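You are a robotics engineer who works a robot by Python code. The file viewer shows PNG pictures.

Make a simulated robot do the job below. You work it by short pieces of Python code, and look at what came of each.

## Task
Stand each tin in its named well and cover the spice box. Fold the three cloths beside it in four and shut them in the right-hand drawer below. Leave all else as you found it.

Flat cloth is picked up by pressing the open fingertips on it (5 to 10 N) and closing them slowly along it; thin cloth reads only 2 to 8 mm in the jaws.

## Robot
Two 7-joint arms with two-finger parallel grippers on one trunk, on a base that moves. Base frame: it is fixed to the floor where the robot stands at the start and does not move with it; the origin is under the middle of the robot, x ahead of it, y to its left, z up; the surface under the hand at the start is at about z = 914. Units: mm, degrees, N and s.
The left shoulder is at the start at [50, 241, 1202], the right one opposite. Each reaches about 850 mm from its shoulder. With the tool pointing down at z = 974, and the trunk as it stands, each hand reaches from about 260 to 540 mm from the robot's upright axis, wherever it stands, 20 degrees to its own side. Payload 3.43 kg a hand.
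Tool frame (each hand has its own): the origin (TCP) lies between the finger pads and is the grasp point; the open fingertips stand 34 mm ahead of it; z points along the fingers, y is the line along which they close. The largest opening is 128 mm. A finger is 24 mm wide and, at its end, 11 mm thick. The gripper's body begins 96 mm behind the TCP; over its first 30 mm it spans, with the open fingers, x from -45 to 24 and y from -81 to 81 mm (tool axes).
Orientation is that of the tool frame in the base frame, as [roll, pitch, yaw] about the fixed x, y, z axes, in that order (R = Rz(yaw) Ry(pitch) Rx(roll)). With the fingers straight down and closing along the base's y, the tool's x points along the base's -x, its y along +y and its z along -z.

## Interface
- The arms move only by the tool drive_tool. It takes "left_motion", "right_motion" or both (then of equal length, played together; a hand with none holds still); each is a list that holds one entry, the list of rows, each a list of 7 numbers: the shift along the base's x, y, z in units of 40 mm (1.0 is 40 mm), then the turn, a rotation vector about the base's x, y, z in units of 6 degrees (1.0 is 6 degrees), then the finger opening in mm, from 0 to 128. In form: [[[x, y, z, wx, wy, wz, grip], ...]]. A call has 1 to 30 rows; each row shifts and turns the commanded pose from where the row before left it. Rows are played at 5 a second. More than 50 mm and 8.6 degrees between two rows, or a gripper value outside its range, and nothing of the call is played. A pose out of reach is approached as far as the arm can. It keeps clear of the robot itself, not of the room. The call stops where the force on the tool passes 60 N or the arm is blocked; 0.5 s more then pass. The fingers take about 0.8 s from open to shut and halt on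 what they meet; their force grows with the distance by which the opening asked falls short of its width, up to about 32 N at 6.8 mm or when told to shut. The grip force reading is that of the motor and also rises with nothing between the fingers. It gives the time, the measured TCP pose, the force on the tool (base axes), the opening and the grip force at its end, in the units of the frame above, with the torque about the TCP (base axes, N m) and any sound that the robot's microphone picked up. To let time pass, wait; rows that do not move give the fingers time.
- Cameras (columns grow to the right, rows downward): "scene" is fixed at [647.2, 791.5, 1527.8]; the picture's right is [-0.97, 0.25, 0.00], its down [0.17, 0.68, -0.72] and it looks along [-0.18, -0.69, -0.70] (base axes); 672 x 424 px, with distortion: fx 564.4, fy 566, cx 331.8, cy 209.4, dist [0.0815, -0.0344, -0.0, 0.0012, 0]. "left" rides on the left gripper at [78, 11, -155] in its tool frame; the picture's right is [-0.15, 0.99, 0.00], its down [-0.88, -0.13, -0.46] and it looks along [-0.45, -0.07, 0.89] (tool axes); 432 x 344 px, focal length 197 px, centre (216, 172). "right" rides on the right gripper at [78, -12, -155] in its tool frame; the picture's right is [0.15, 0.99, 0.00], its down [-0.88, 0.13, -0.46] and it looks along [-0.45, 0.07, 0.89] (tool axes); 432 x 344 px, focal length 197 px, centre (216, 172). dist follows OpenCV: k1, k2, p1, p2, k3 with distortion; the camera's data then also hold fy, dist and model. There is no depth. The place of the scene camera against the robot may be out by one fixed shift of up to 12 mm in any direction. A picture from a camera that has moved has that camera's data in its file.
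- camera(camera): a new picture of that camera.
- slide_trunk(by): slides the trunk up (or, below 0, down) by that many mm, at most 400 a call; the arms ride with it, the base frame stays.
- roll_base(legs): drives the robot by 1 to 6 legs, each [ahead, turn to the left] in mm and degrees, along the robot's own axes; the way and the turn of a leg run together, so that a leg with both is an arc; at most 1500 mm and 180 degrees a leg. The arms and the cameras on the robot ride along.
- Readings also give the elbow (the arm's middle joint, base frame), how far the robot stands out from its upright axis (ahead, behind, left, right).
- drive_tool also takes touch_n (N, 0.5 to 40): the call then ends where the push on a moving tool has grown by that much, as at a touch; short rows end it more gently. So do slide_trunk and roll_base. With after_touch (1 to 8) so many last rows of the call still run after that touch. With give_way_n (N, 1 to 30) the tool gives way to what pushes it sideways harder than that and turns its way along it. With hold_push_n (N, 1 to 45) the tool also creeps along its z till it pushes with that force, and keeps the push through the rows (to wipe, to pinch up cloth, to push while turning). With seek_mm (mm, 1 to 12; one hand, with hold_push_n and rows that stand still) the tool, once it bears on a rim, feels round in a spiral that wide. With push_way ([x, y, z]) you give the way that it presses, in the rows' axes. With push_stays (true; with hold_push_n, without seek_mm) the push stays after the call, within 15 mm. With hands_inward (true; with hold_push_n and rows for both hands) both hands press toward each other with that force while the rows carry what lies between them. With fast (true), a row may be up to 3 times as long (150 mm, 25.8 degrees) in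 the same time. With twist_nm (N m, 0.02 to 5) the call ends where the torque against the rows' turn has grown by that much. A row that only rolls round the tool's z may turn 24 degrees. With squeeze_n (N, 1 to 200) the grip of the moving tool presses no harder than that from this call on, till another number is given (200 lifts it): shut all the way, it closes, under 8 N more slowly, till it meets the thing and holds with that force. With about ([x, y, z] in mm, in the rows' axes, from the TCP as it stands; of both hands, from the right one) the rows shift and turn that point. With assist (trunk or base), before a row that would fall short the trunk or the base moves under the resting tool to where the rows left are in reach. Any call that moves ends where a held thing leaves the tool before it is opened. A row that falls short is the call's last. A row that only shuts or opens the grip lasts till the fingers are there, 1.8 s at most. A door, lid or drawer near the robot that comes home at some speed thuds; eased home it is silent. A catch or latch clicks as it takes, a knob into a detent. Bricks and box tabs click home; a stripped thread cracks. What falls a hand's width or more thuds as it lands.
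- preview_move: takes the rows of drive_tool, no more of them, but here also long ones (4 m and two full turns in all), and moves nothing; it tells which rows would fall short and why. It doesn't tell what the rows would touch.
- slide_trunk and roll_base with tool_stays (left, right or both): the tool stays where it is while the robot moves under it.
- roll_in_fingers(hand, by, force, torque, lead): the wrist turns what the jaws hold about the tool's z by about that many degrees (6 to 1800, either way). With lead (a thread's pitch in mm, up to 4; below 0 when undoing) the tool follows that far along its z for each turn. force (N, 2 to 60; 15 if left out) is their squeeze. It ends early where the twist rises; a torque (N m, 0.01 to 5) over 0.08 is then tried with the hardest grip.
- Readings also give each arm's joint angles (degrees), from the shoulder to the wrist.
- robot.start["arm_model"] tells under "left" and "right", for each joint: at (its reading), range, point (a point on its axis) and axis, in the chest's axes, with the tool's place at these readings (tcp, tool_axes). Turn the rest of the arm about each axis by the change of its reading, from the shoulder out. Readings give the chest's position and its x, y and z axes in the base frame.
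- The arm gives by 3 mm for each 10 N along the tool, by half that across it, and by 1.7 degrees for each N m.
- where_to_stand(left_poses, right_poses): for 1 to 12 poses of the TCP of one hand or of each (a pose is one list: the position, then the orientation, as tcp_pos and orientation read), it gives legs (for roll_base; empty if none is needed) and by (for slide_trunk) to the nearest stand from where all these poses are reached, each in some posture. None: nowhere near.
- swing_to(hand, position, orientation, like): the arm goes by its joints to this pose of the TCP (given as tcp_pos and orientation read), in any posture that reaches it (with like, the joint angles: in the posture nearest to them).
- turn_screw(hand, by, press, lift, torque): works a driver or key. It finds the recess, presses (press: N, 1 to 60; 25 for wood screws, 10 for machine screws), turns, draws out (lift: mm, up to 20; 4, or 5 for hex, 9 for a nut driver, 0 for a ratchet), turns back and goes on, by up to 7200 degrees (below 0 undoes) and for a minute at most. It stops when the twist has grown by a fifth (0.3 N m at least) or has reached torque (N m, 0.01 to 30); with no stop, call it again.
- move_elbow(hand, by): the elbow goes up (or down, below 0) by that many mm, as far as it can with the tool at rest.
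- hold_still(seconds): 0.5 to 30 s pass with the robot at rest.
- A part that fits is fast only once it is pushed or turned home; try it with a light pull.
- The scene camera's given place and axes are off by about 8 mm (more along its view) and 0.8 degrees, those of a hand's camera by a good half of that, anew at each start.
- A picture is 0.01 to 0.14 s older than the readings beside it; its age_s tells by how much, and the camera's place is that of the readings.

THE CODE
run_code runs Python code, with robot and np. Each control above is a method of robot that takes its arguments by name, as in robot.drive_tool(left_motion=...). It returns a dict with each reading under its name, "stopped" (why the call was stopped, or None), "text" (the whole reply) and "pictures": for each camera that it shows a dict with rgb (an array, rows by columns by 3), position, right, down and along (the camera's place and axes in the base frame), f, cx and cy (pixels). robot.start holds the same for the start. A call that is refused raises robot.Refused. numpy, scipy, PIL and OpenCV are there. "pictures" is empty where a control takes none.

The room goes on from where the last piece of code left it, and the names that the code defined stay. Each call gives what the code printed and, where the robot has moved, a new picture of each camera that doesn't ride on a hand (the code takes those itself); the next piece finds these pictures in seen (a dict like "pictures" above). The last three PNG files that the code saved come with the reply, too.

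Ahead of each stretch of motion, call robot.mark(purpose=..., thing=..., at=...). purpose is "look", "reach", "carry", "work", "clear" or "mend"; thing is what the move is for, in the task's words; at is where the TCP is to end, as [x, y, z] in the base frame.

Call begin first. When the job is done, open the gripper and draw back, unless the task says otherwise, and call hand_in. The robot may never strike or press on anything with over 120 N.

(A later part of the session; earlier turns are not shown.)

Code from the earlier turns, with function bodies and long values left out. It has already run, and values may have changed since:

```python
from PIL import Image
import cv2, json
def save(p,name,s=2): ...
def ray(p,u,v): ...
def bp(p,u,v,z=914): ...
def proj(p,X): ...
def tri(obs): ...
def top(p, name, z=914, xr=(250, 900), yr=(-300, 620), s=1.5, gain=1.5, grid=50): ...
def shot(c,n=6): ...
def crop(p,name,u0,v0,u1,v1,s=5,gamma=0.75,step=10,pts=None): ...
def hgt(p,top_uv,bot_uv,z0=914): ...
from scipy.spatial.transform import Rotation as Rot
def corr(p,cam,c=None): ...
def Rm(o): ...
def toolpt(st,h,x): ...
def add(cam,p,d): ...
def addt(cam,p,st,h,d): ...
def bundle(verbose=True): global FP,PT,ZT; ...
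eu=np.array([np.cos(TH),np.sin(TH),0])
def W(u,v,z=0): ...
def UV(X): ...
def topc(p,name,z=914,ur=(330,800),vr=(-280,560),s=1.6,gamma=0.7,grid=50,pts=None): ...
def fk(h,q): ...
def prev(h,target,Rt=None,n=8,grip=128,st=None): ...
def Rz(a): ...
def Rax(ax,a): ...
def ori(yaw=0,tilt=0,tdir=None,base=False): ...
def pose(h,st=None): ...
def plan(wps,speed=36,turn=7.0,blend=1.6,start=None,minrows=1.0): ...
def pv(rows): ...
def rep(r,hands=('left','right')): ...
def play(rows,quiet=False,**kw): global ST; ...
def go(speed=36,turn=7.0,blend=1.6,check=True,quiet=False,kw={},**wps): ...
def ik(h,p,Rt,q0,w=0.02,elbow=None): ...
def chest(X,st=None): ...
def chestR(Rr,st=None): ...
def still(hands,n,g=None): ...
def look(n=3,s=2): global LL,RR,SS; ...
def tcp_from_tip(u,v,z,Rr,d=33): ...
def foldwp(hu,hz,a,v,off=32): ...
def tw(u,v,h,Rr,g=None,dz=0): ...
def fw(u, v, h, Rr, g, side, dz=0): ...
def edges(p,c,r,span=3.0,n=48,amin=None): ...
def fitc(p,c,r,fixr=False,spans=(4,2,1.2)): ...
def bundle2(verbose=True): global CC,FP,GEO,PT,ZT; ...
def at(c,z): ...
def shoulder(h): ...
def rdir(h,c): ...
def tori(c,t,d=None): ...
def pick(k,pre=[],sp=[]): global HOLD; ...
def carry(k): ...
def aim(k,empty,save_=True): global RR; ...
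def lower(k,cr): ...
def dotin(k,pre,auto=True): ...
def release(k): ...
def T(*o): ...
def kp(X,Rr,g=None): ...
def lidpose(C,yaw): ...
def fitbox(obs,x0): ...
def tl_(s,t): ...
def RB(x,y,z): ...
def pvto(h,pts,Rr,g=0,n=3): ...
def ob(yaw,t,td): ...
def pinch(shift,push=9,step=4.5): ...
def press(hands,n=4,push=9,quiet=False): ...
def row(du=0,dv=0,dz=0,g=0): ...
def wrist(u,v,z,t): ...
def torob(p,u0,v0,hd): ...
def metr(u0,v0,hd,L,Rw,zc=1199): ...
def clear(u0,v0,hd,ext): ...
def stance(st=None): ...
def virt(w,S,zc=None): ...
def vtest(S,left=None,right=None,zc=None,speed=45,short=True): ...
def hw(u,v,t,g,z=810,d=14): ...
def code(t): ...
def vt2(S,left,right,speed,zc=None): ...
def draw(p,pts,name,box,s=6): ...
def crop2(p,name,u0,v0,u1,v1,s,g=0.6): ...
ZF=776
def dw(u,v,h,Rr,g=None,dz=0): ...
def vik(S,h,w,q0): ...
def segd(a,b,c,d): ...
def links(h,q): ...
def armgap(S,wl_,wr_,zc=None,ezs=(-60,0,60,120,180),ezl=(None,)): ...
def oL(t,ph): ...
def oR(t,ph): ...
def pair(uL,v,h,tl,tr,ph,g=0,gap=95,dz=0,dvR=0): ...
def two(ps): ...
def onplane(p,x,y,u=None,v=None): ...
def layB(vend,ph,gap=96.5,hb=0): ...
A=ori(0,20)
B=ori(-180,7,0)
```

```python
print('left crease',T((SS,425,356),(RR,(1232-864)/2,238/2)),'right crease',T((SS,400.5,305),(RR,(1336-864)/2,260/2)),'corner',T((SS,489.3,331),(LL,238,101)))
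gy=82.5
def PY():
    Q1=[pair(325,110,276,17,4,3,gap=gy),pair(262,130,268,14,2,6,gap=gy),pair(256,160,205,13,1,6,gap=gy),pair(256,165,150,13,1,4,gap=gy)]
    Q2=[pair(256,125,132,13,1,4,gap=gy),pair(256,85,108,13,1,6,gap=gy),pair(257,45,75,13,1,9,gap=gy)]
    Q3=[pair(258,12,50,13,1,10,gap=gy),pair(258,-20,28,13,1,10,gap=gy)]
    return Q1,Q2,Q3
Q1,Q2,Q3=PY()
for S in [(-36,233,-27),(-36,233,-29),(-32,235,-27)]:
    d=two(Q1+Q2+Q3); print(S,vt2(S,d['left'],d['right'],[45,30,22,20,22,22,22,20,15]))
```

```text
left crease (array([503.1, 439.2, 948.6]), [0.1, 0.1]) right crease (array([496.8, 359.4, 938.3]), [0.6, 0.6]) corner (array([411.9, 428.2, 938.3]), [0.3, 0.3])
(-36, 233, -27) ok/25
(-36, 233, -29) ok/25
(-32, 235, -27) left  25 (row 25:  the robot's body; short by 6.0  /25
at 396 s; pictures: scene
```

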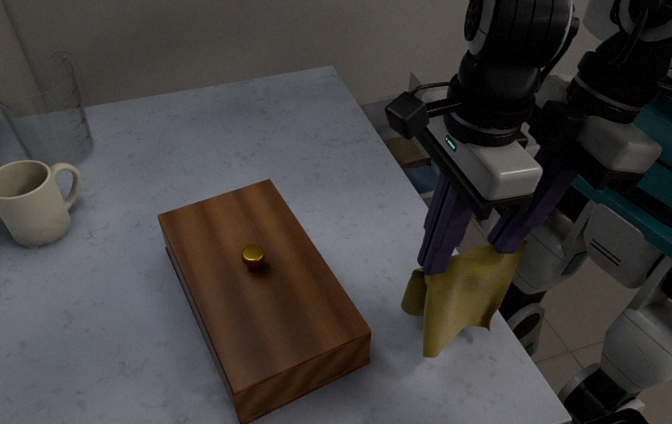

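```python
robot.mark(purpose='carry',thing='yellow cloth',at=[float(x) for x in Q3[-1][0][0]])
ST=robot.roll_base(legs=[[0,-40.5]]); rep(ST); print(stance())
def tips(h):
    p,Rr=pose(h); return UV(p+33*Rr[:,2])
print(tips('left'),tips('right'))
def pairY(uL,v,h,tl,tr,ph,yaw,g=0,gap=gy):
    Q=Rz(yaw); out=[]
    c=W(uL,v,ZF+h)
    for p,Rr,gg in pair(uL,v,h,tl,tr,ph,g,gap): out.append((c+Q@(p-c),Q@Rr,gg))
    return tuple(out)
l0=tips('left'); y0=stance()[2]-10.47
a0=np.array([l0[0],l0[1]]); a1=np.array([262,130.])
Q1=[pairY(*(a0+(a1-a0)*f),277-9*f,20-6*f,7-5*f,6*f,y0*(1-f)) for f in (0.25,0.5,0.75,1.0)]+[pair(256,162,205,13,1,6,gap=gy),pair(256,167,150,13,1,4,gap=gy)]
rows=plan(two(Q1),speed=22,turn=5); print(pv(rows))
# gap between the fingertips along the rows
def track(rows):
    S_={h:list(pose(h)) for h in rows}; out=[]
    for i in range(len(rows['left'])):
        tp={}
        for h in rows:
            x=np.array(rows[h][i]); S_[h][0]=S_[h][0]+x[:3]*40; S_[h][1]=Rot.from_rotvec(np.radians(x[3:6]*6)).as_matrix()@S_[h][1]; tp[h]=S_[h][0]+33*S_[h][1][:,2]
        out.append((round(float(np.linalg.norm(tp['left']-tp['right'])),1),UV(tp['right']).round().tolist()))
    return out
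print(track(rows))
```

```text
t=398.7 stopped: None base [-55.4, 231.1, -25.3] chest z 1203.5
  left uvz [ 395.9   75.3 1084.8] ori [179.9, 20.2, 143.9] F [2.6, -0.3, 0.8] w 2.0 gf 4.7 q [97, 31, -78, 114, 82, -96, 71]
  right uvz [ 463.9   15.6 1084.2] ori [179.8, -6.9, -36.1] F [1.0, 1.5, -0.2] w 1.8 gf 32.1 q [111, -9, -104, 51, -70, 88, 68]
  >> ['stops so far: 1']
(-34.92441794610362, 235.06734148138457, -30.330000000000002)
[ 404.5   67.8 1053.8] [ 466.8   12.9 1051.4]
every row is in reach
[(82.7, [463.0, 17.0, 1051.0]), (82.3, [452.0, 29.0, 1051.0]), (82.2, [439.0, 42.0, 1051.0]), (82.2, [426.0, 55.0, 1050.0]), (82.2, [412.0, 69.0, 1049.0]), (82.2, [397.0, 83.0, 1048.0]), (82.2, [382.0, 96.0, 1047.0]), (82.2, [367.0, 111.0, 1045.0]), (82.3, [352.0, 124.0, 1043.0]), (82.5, [344.0, 136.0, 1032.0]), (82.5, [342.0, 146.0, 1013.0]), (82.5, [340.0, 155.0, 994.0]), (82.5, [339.0, 162.0, 973.0]), (82.5, [338.0, 165.0, 952.0]), (82.5, [338.0, 166.0, 933.0]), (82.5, [338.0, 167.0, 926.0])]
at 399 s; pictures: scene
```

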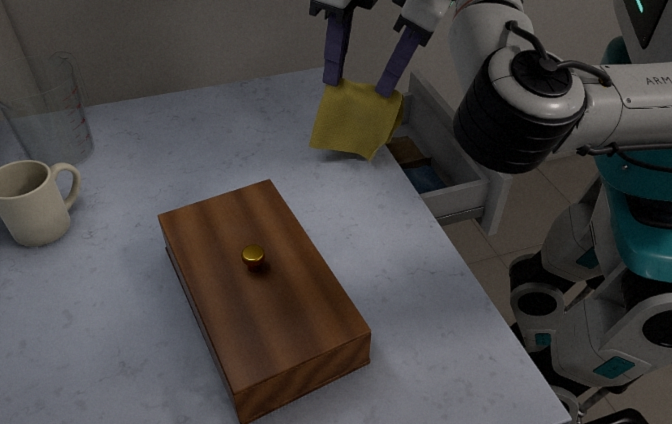

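```python
r=play(rows)
look(3)
crop2(SS,'a.png',380,120,540,290,6,0.7); crop2(LL,'b.png',140,70,300,200,7,0.6)
```

```text
t=403.6 stopped: None base [-55.4, 231.1, -25.3] chest z 1203.5
  left uvz [248.3 165.7 958.6] ori [176.0, 12.9, -175.8] F [2.3, -0.8, 0.9] w 2.0 gf 4.3 q [101, 18, -102, 134, 88, -90, 146]
  right uvz [337.5 164.9 959. ] ori [-176.0, -0.9, 4.9] F [0.7, 1.0, 0.1] w 1.8 gf 32.4 q [102, -8, -104, 87, -76, 72, 61]
  >> ["left joints allow a turn about the tool's z of: [150.0, -20.0]", "right joints allow a turn about the tool's z of: [120.0, -230.0]", 'stops so far: 1']
at 404 s; pictures: scene, hands.png, a.png, b.png
```

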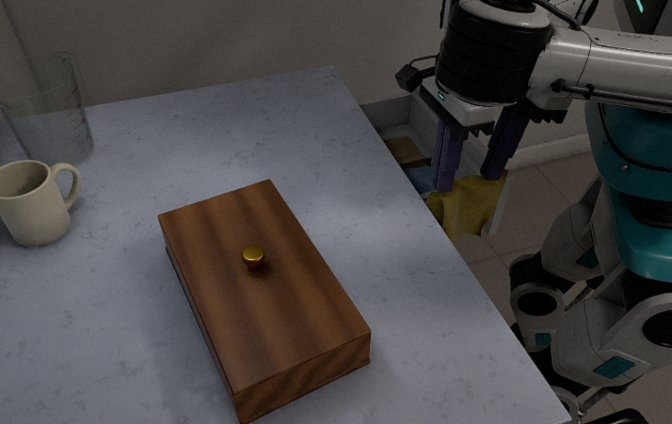

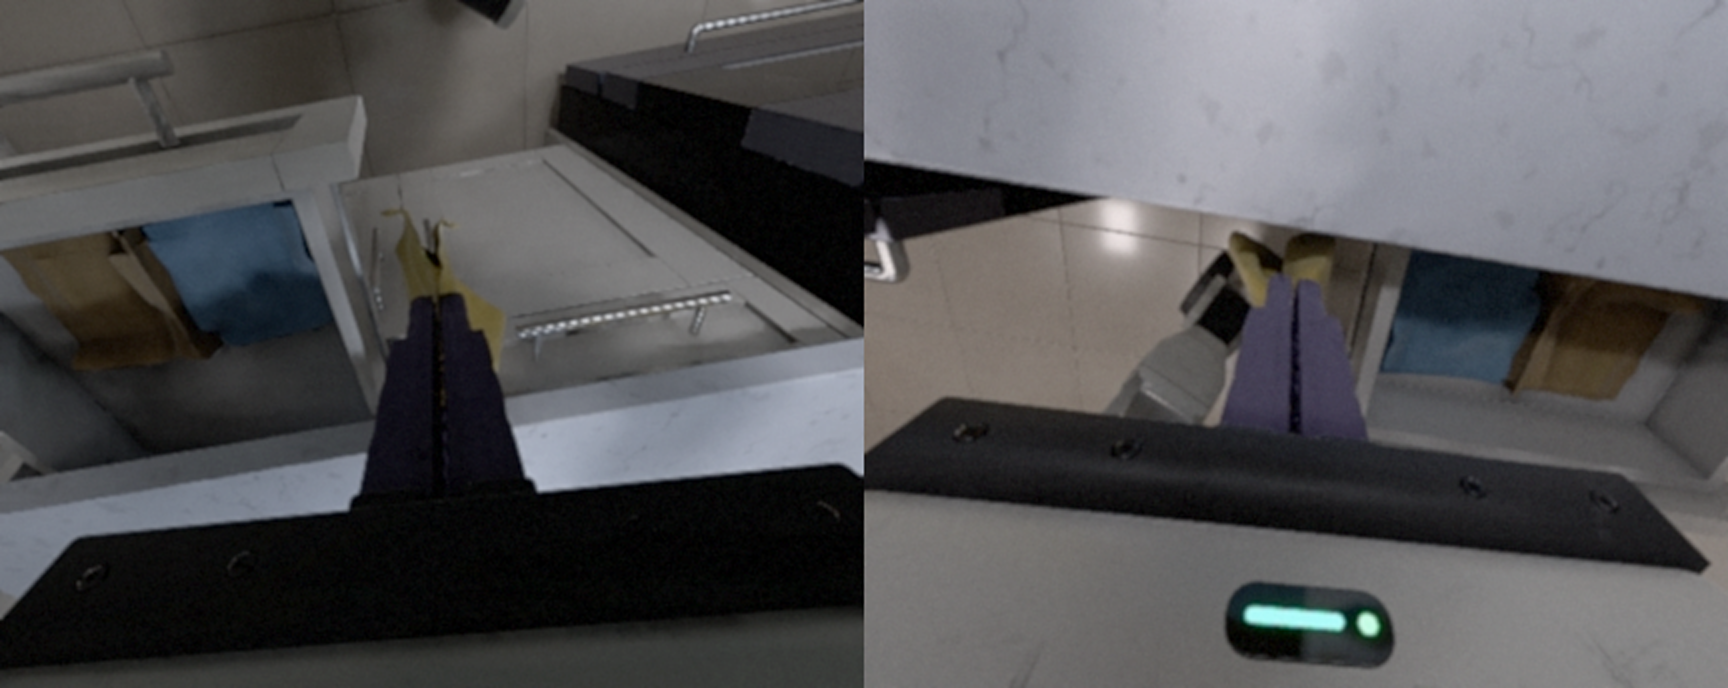

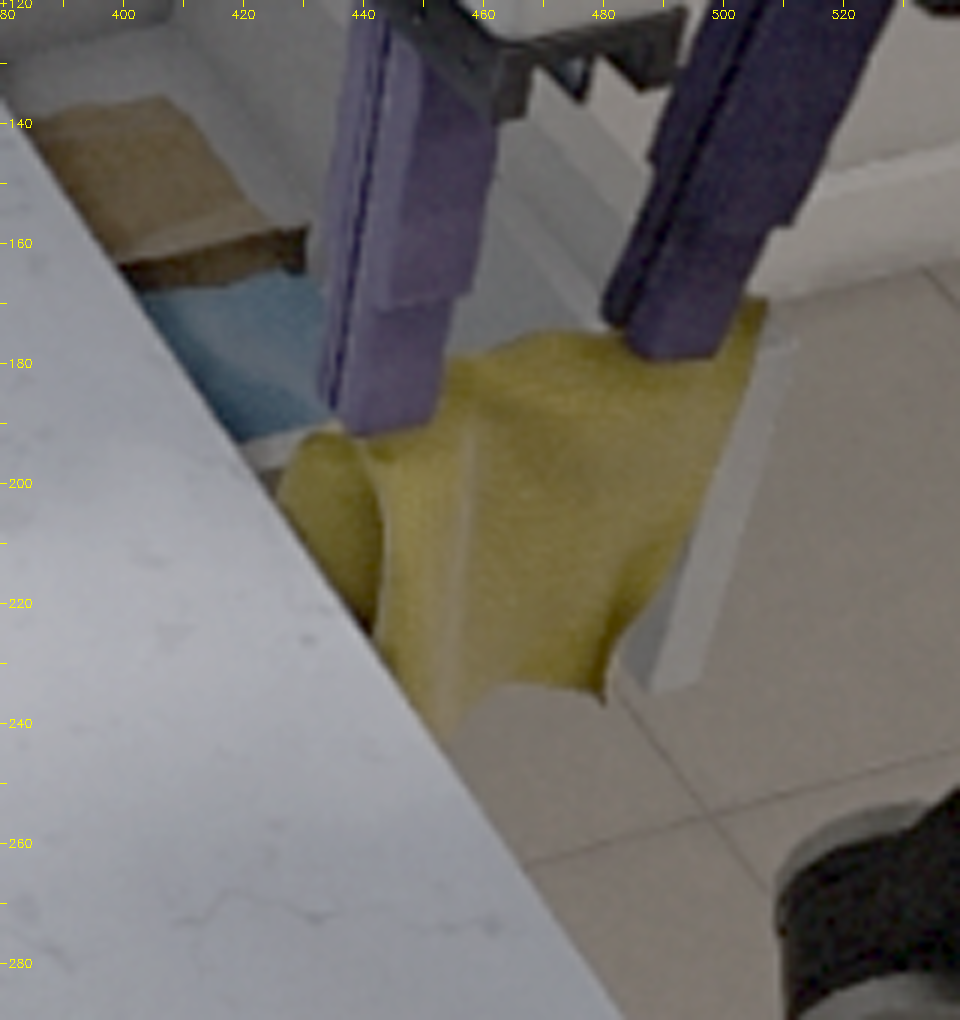

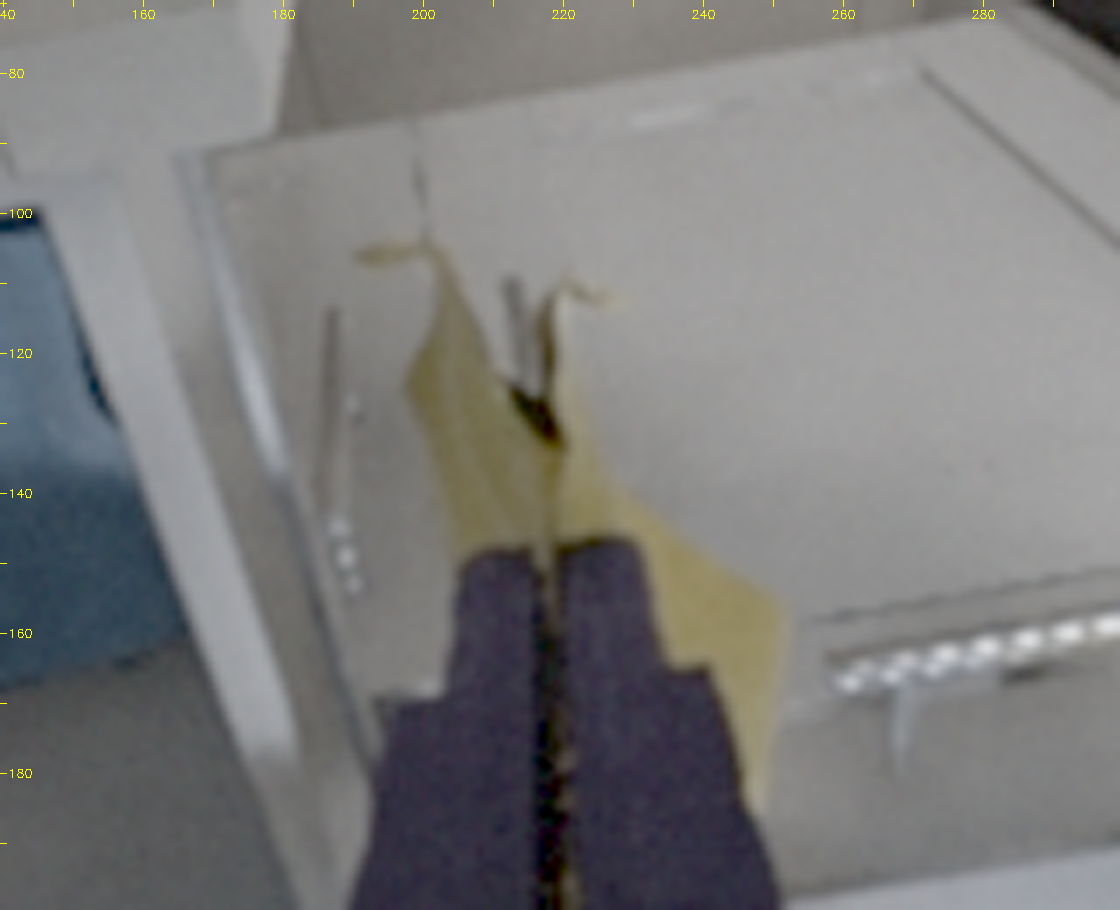

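```python
r=go(**two(Q2),speed=12,turn=5,blend=1.0)
look(3)
crop2(LL,'a.png',170,90,340,240,7,0.6); crop2(RR,'b.png',110,100,250,210,7,0.6); crop2(SS,'c.png',370,110,520,250,6,0.7)
```

```text
t=406.9 stopped: None base [-55.4, 231.1, -25.3] chest z 1203.0
  left uvz [249.8  39.6 883.7] ori [170.6, 12.8, -177.2] F [4.0, 0.3, 0.1] w 2.0 gf 4.3 q [91, -4, -108, 98, 85, -88, 132]
  right uvz [339.1  40.1 883.7] ori [-171.2, -1.2, 4.8] F [-0.3, 2.1, 0.4] w 1.8 gf 31.9 q [94, 11, -111, 91, -80, 62, 46]
  >> ["left joints allow a turn about the tool's z of: [150.0, -40.0]", "right joints allow a turn about the tool's z of: [130.0, -210.0]", 'stops so far: 1']
at 407 s; pictures: scene, a.png, b.png, c.png
```

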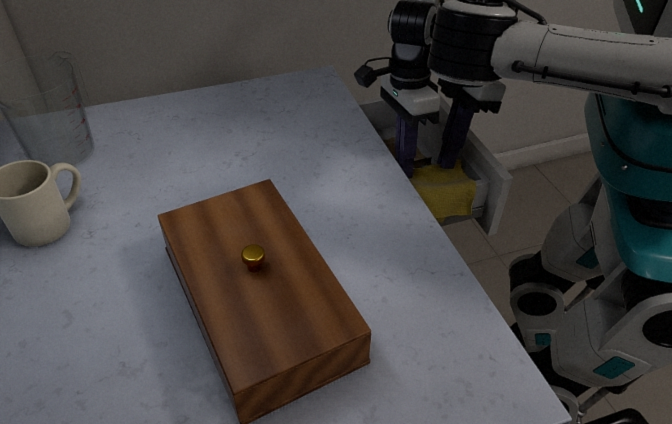

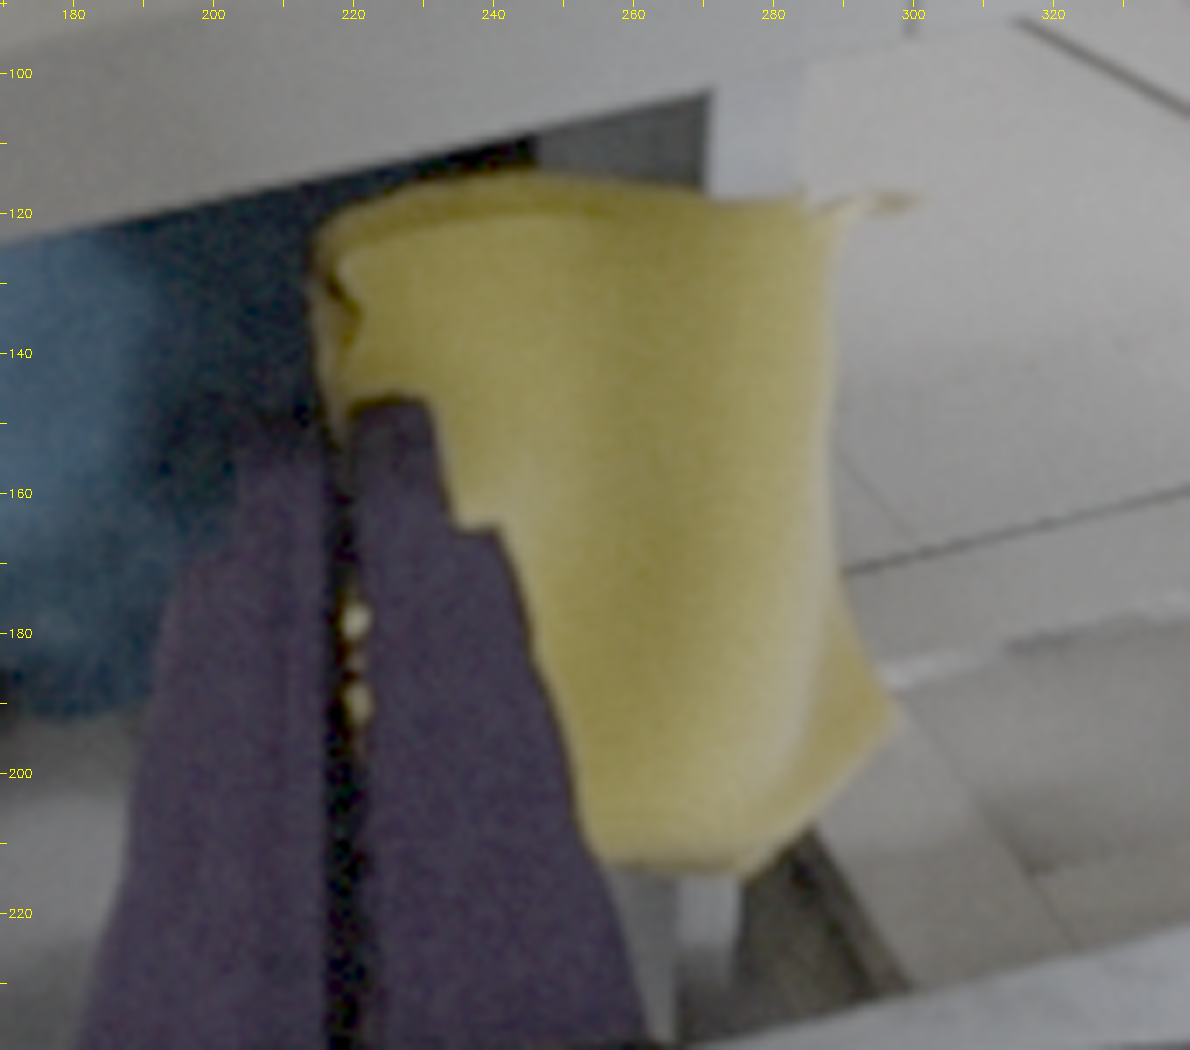

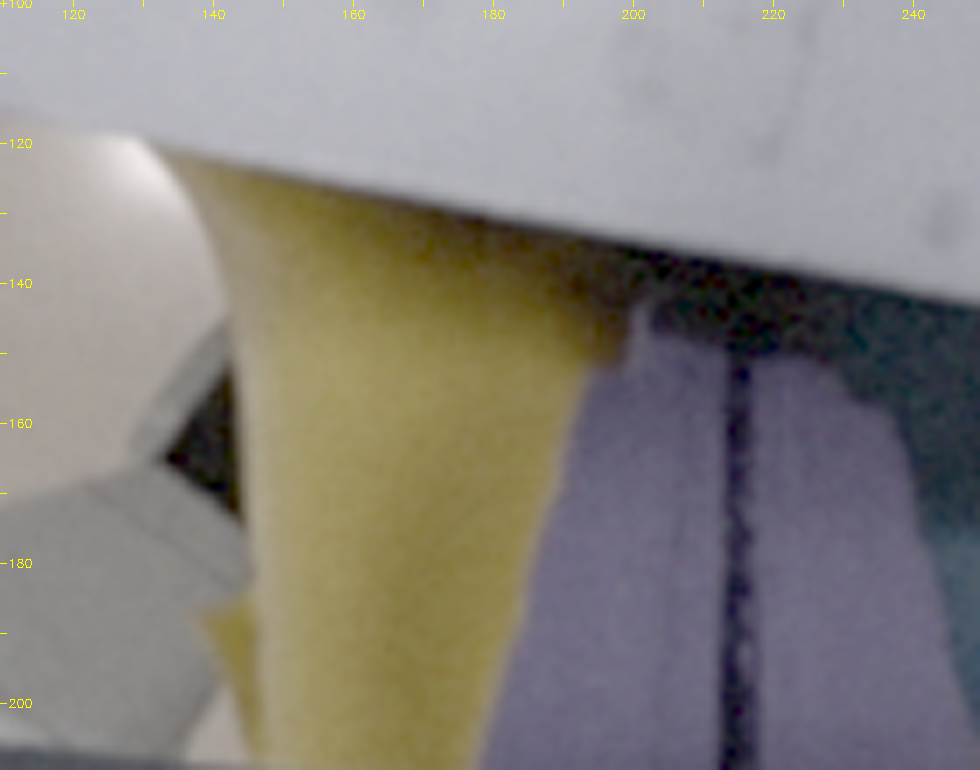

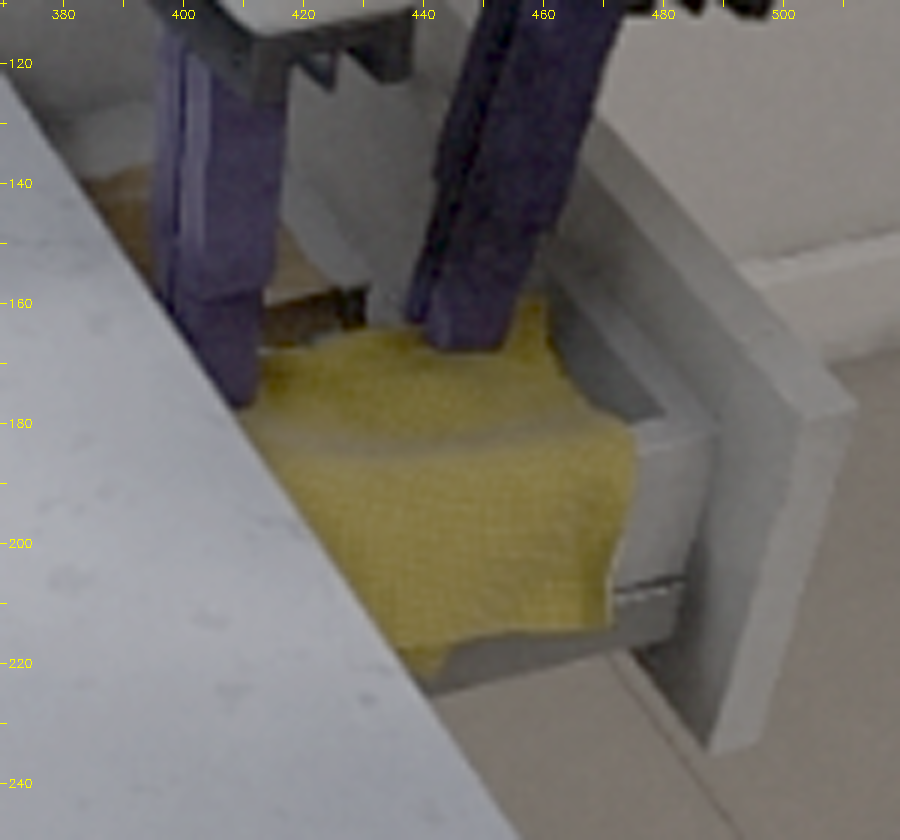

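```python
Q3=[pair(257,10,50,13,1,10,gap=gy),pair(257,-26,25,13,1,10,gap=gy)]
r=go(**two(Q3),speed=9,turn=4,blend=1.0)
look(3)
crop2(LL,'a.png',170,110,380,250,6,0.55); crop2(RR,'b.png',80,130,250,220,7,0.55); crop2(SS,'c.png',370,110,520,250,6,0.6)
```

```text
t=410.0 stopped: None base [-55.4, 231.1, -25.3] chest z 1203.0
  left uvz [250.2 -31.8 833.7] ori [169.8, 12.8, -177.3] F [-0.2, 0.7, 0.9] w 2.0 gf 4.4 q [83, -16, -111, 73, 83, -86, 122]
  right uvz [338.8 -31.7 834.4] ori [-169.9, -1.0, 5.0] F [-0.5, 0.6, 1.1] w 1.8 gf 32.4 q [88, 19, -113, 86, -81, 60, 33]
  >> ["left joints allow a turn about the tool's z of: [150.0, -50.0]", "right joints allow a turn about the tool's z of: [140.0, -200.0]", 'stops so far: 1']
at 410 s; pictures: scene, a.png, b.png, c.png
```

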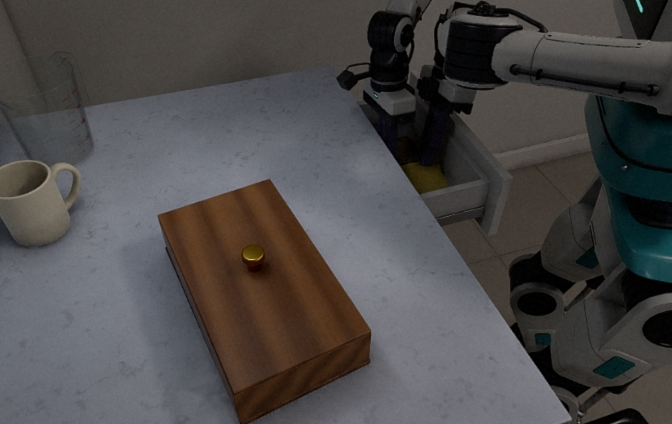

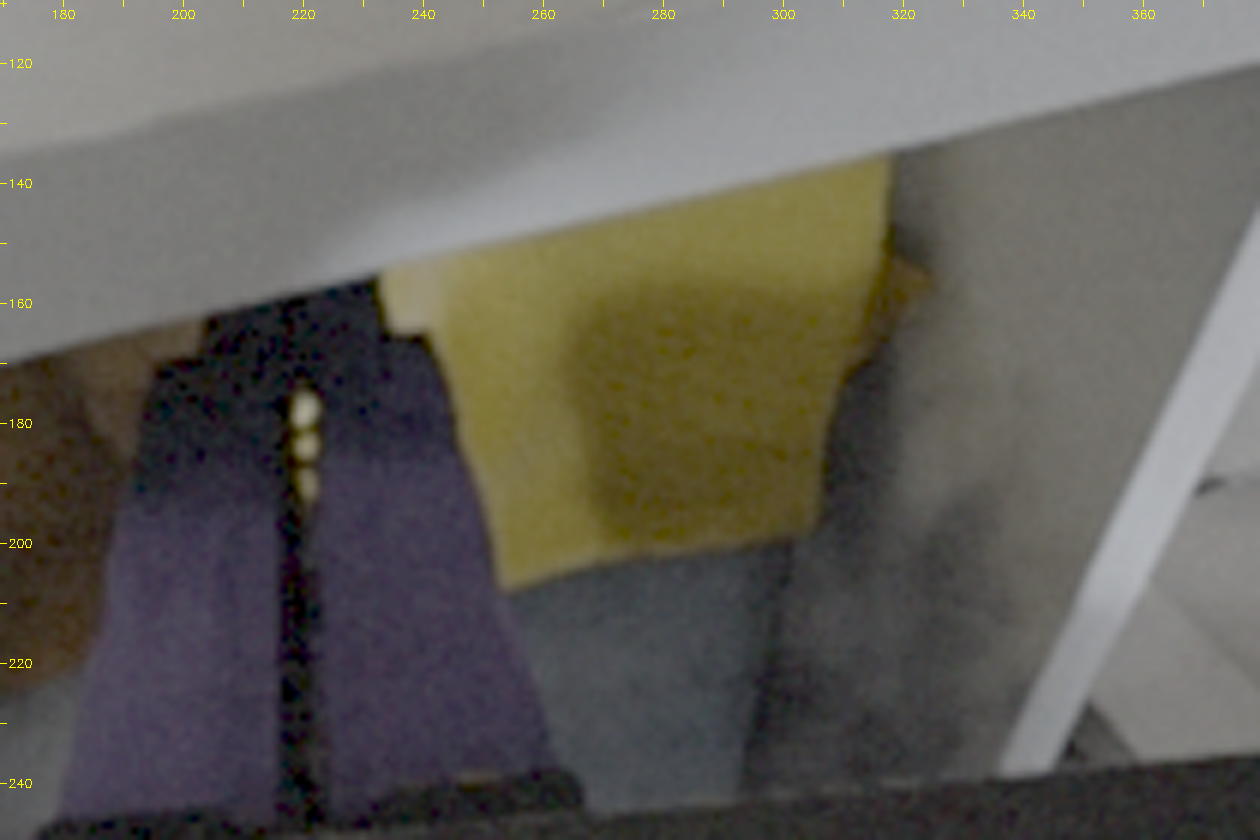

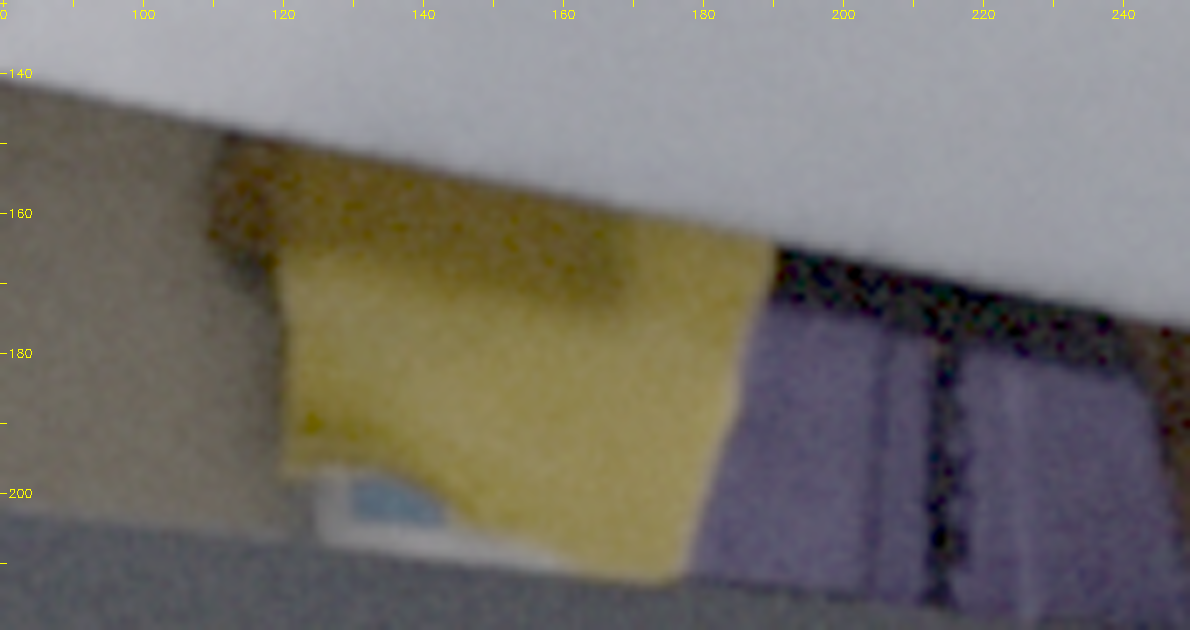

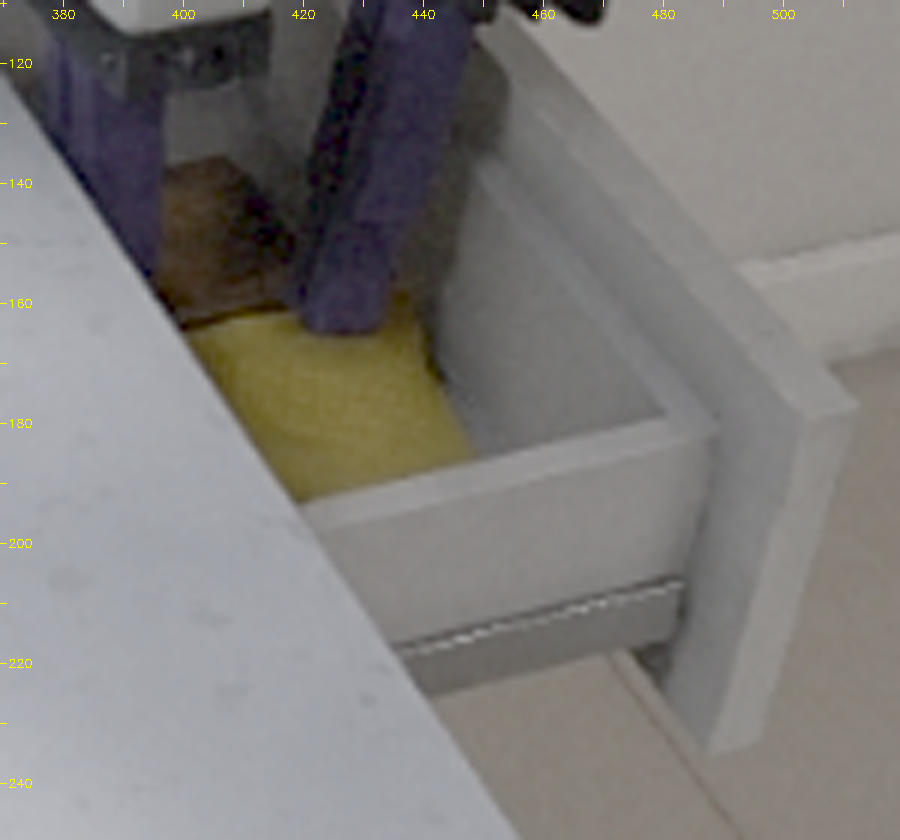

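```python
robot.mark(purpose='clear',thing='yellow cloth',at=[float(x) for x in pair(320,0,195,8,2,0)[0][0]])
r=play({'left':[row(0,4,0,13)],'right':[row(0,4,0,13)]},quiet=True)
up=[pair(257,-18,33,13,1,9,22,gap=gy),pair(257,-38,35,13,1,4,22,gap=gy),pair(256,-36,90,12,1,0,26,gap=gy+4),pair(258,-30,160,8,0,0,30,gap=92)]
wl=[p[0] for p in up]+[dw(310,-15,190,ori(0,5),30)]
wr=[p[1] for p in up]+[dw(385,-150,195,ori(-170,5,0),30)]
r=go(left=wl,right=wr,speed=[6,10,26,30,34],turn=6,blend=1.2)
look(4)
a=topc(LL,None,z=790,ur=(200,400),vr=(-210,115),s=4,gamma=0.5,grid=50)
Image.fromarray(a).save('top.png'); crop2(SS,'c.png',360,90,520,250,6,0.6)
```

```text
t=413.9 stopped: None base [-55.4, 231.1, -25.3] chest z 1203.4
  left uvz [307.1 -15.9 999. ] ori [180.0, 5.0, -174.9] F [0.4, 0.1, -0.5] w 29.0 gf 0.1 q [98, 4, -93, 90, 94, -89, 116]
  right uvz [ 382.5 -149.4 1003.5] ori [179.4, -4.8, 15.1] F [0.6, 1.4, 0.5] w 30.8 gf 0.2 q [105, 24, -107, 78, -76, 78, 11]
  >> ["left joints allow a turn about the tool's z of: [280.0, -60.0]", "right joints allow a turn about the tool's z of: [170.0, -180.0]", 'stops so far: 1']
at 414 s; pictures: scene, hands.png, top.png, c.png
```

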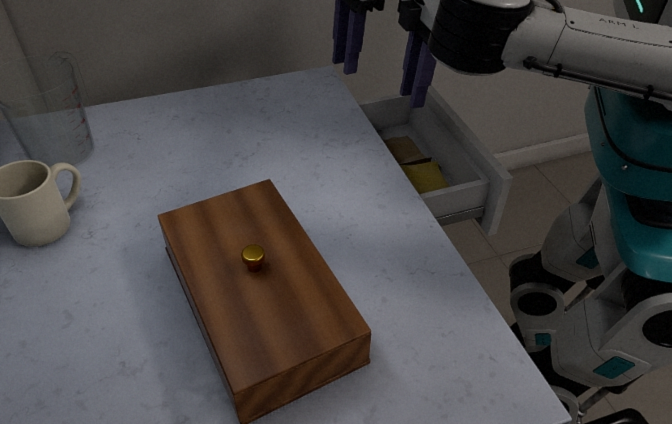

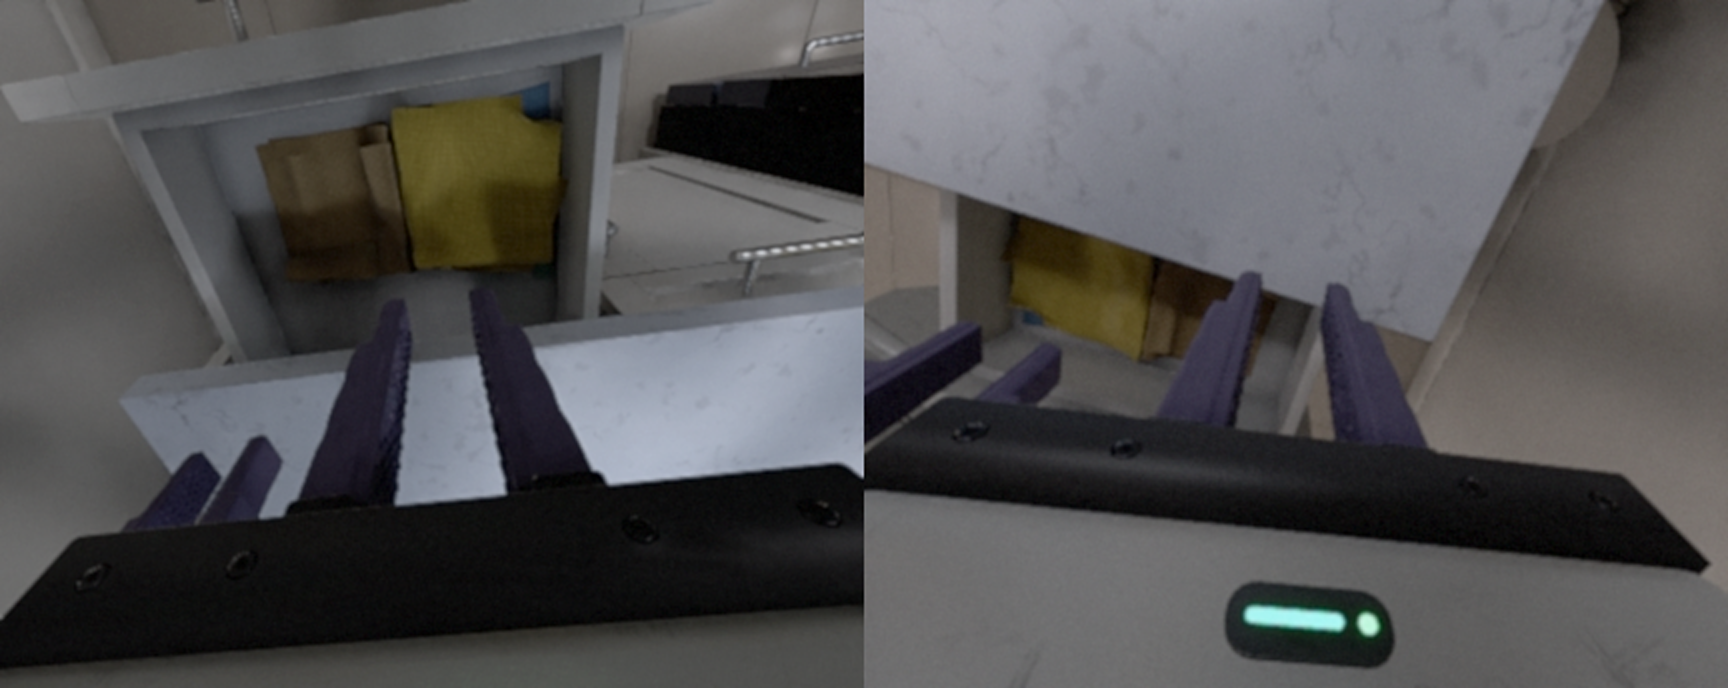

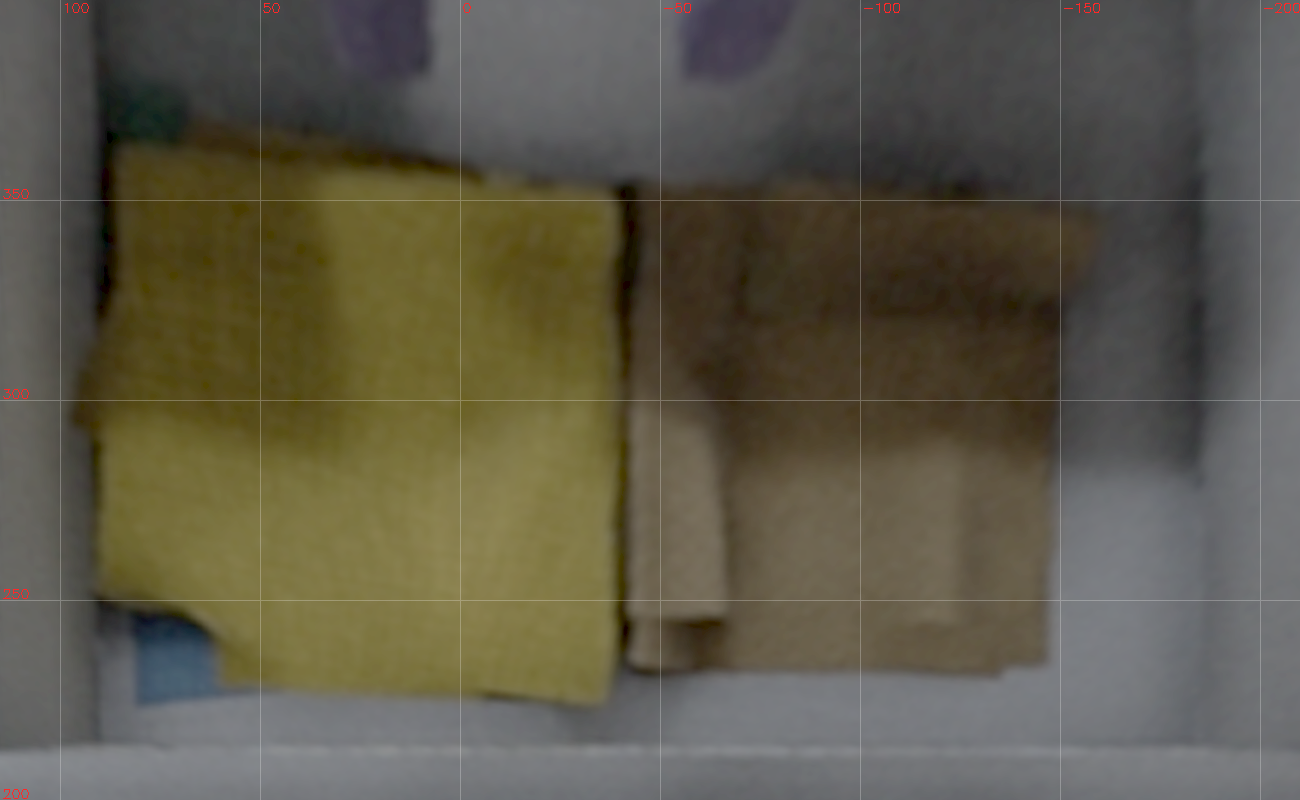

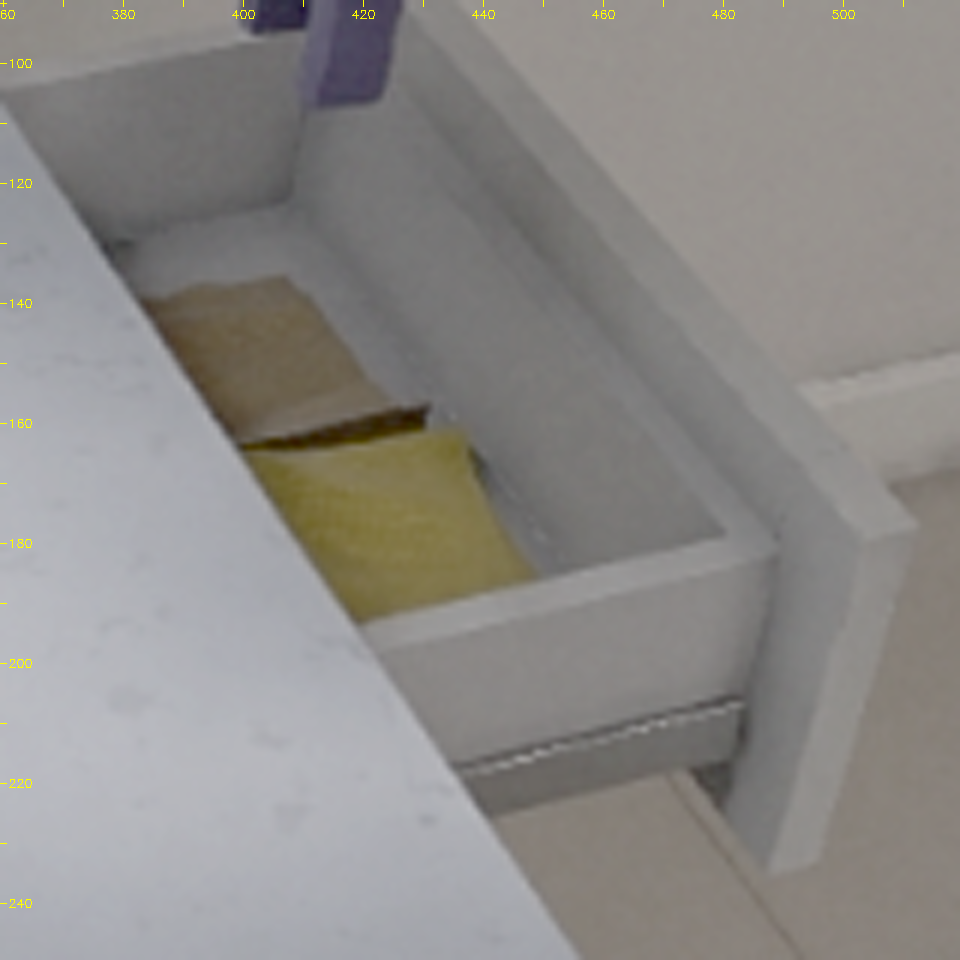

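```python
look(10)
def big(p,name,x0,y0,x1,y1,s,g=0.55):
    im=p['rgb'][y0:y1,x0:x1].astype(float); im=im/np.percentile(im,99.5); im=(255*np.clip(im,0,1)**g).astype(np.uint8)
    im=cv2.resize(im,None,fx=s,fy=s,interpolation=cv2.INTER_LANCZOS4)
    for x in range((x0//10+1)*10,x1,10): cv2.putText(im,str(x),(int((x-x0+.5)*s)-10,12),0,0.4,(255,0,0),1); cv2.line(im,(int((x-x0+.5)*s),14),(int((x-x0+.5)*s),20),(255,0,0),1)
    for y in range((y0//10+1)*10,y1,10): cv2.putText(im,str(y),(8,int((y-y0+.5)*s)+4),0,0.4,(255,0,0),1); cv2.line(im,(0,int((y-y0+.5)*s)),(6,int((y-y0+.5)*s)),(255,0,0),1)
    Image.fromarray(im).save(name)
big(LL,'a.png',180,30,300,150,10,0.7); big(RR,'b.png',55,95,175,190,11,0.7)
```

```text
at 414 s; pictures: hands.png, a.png, b.png
```

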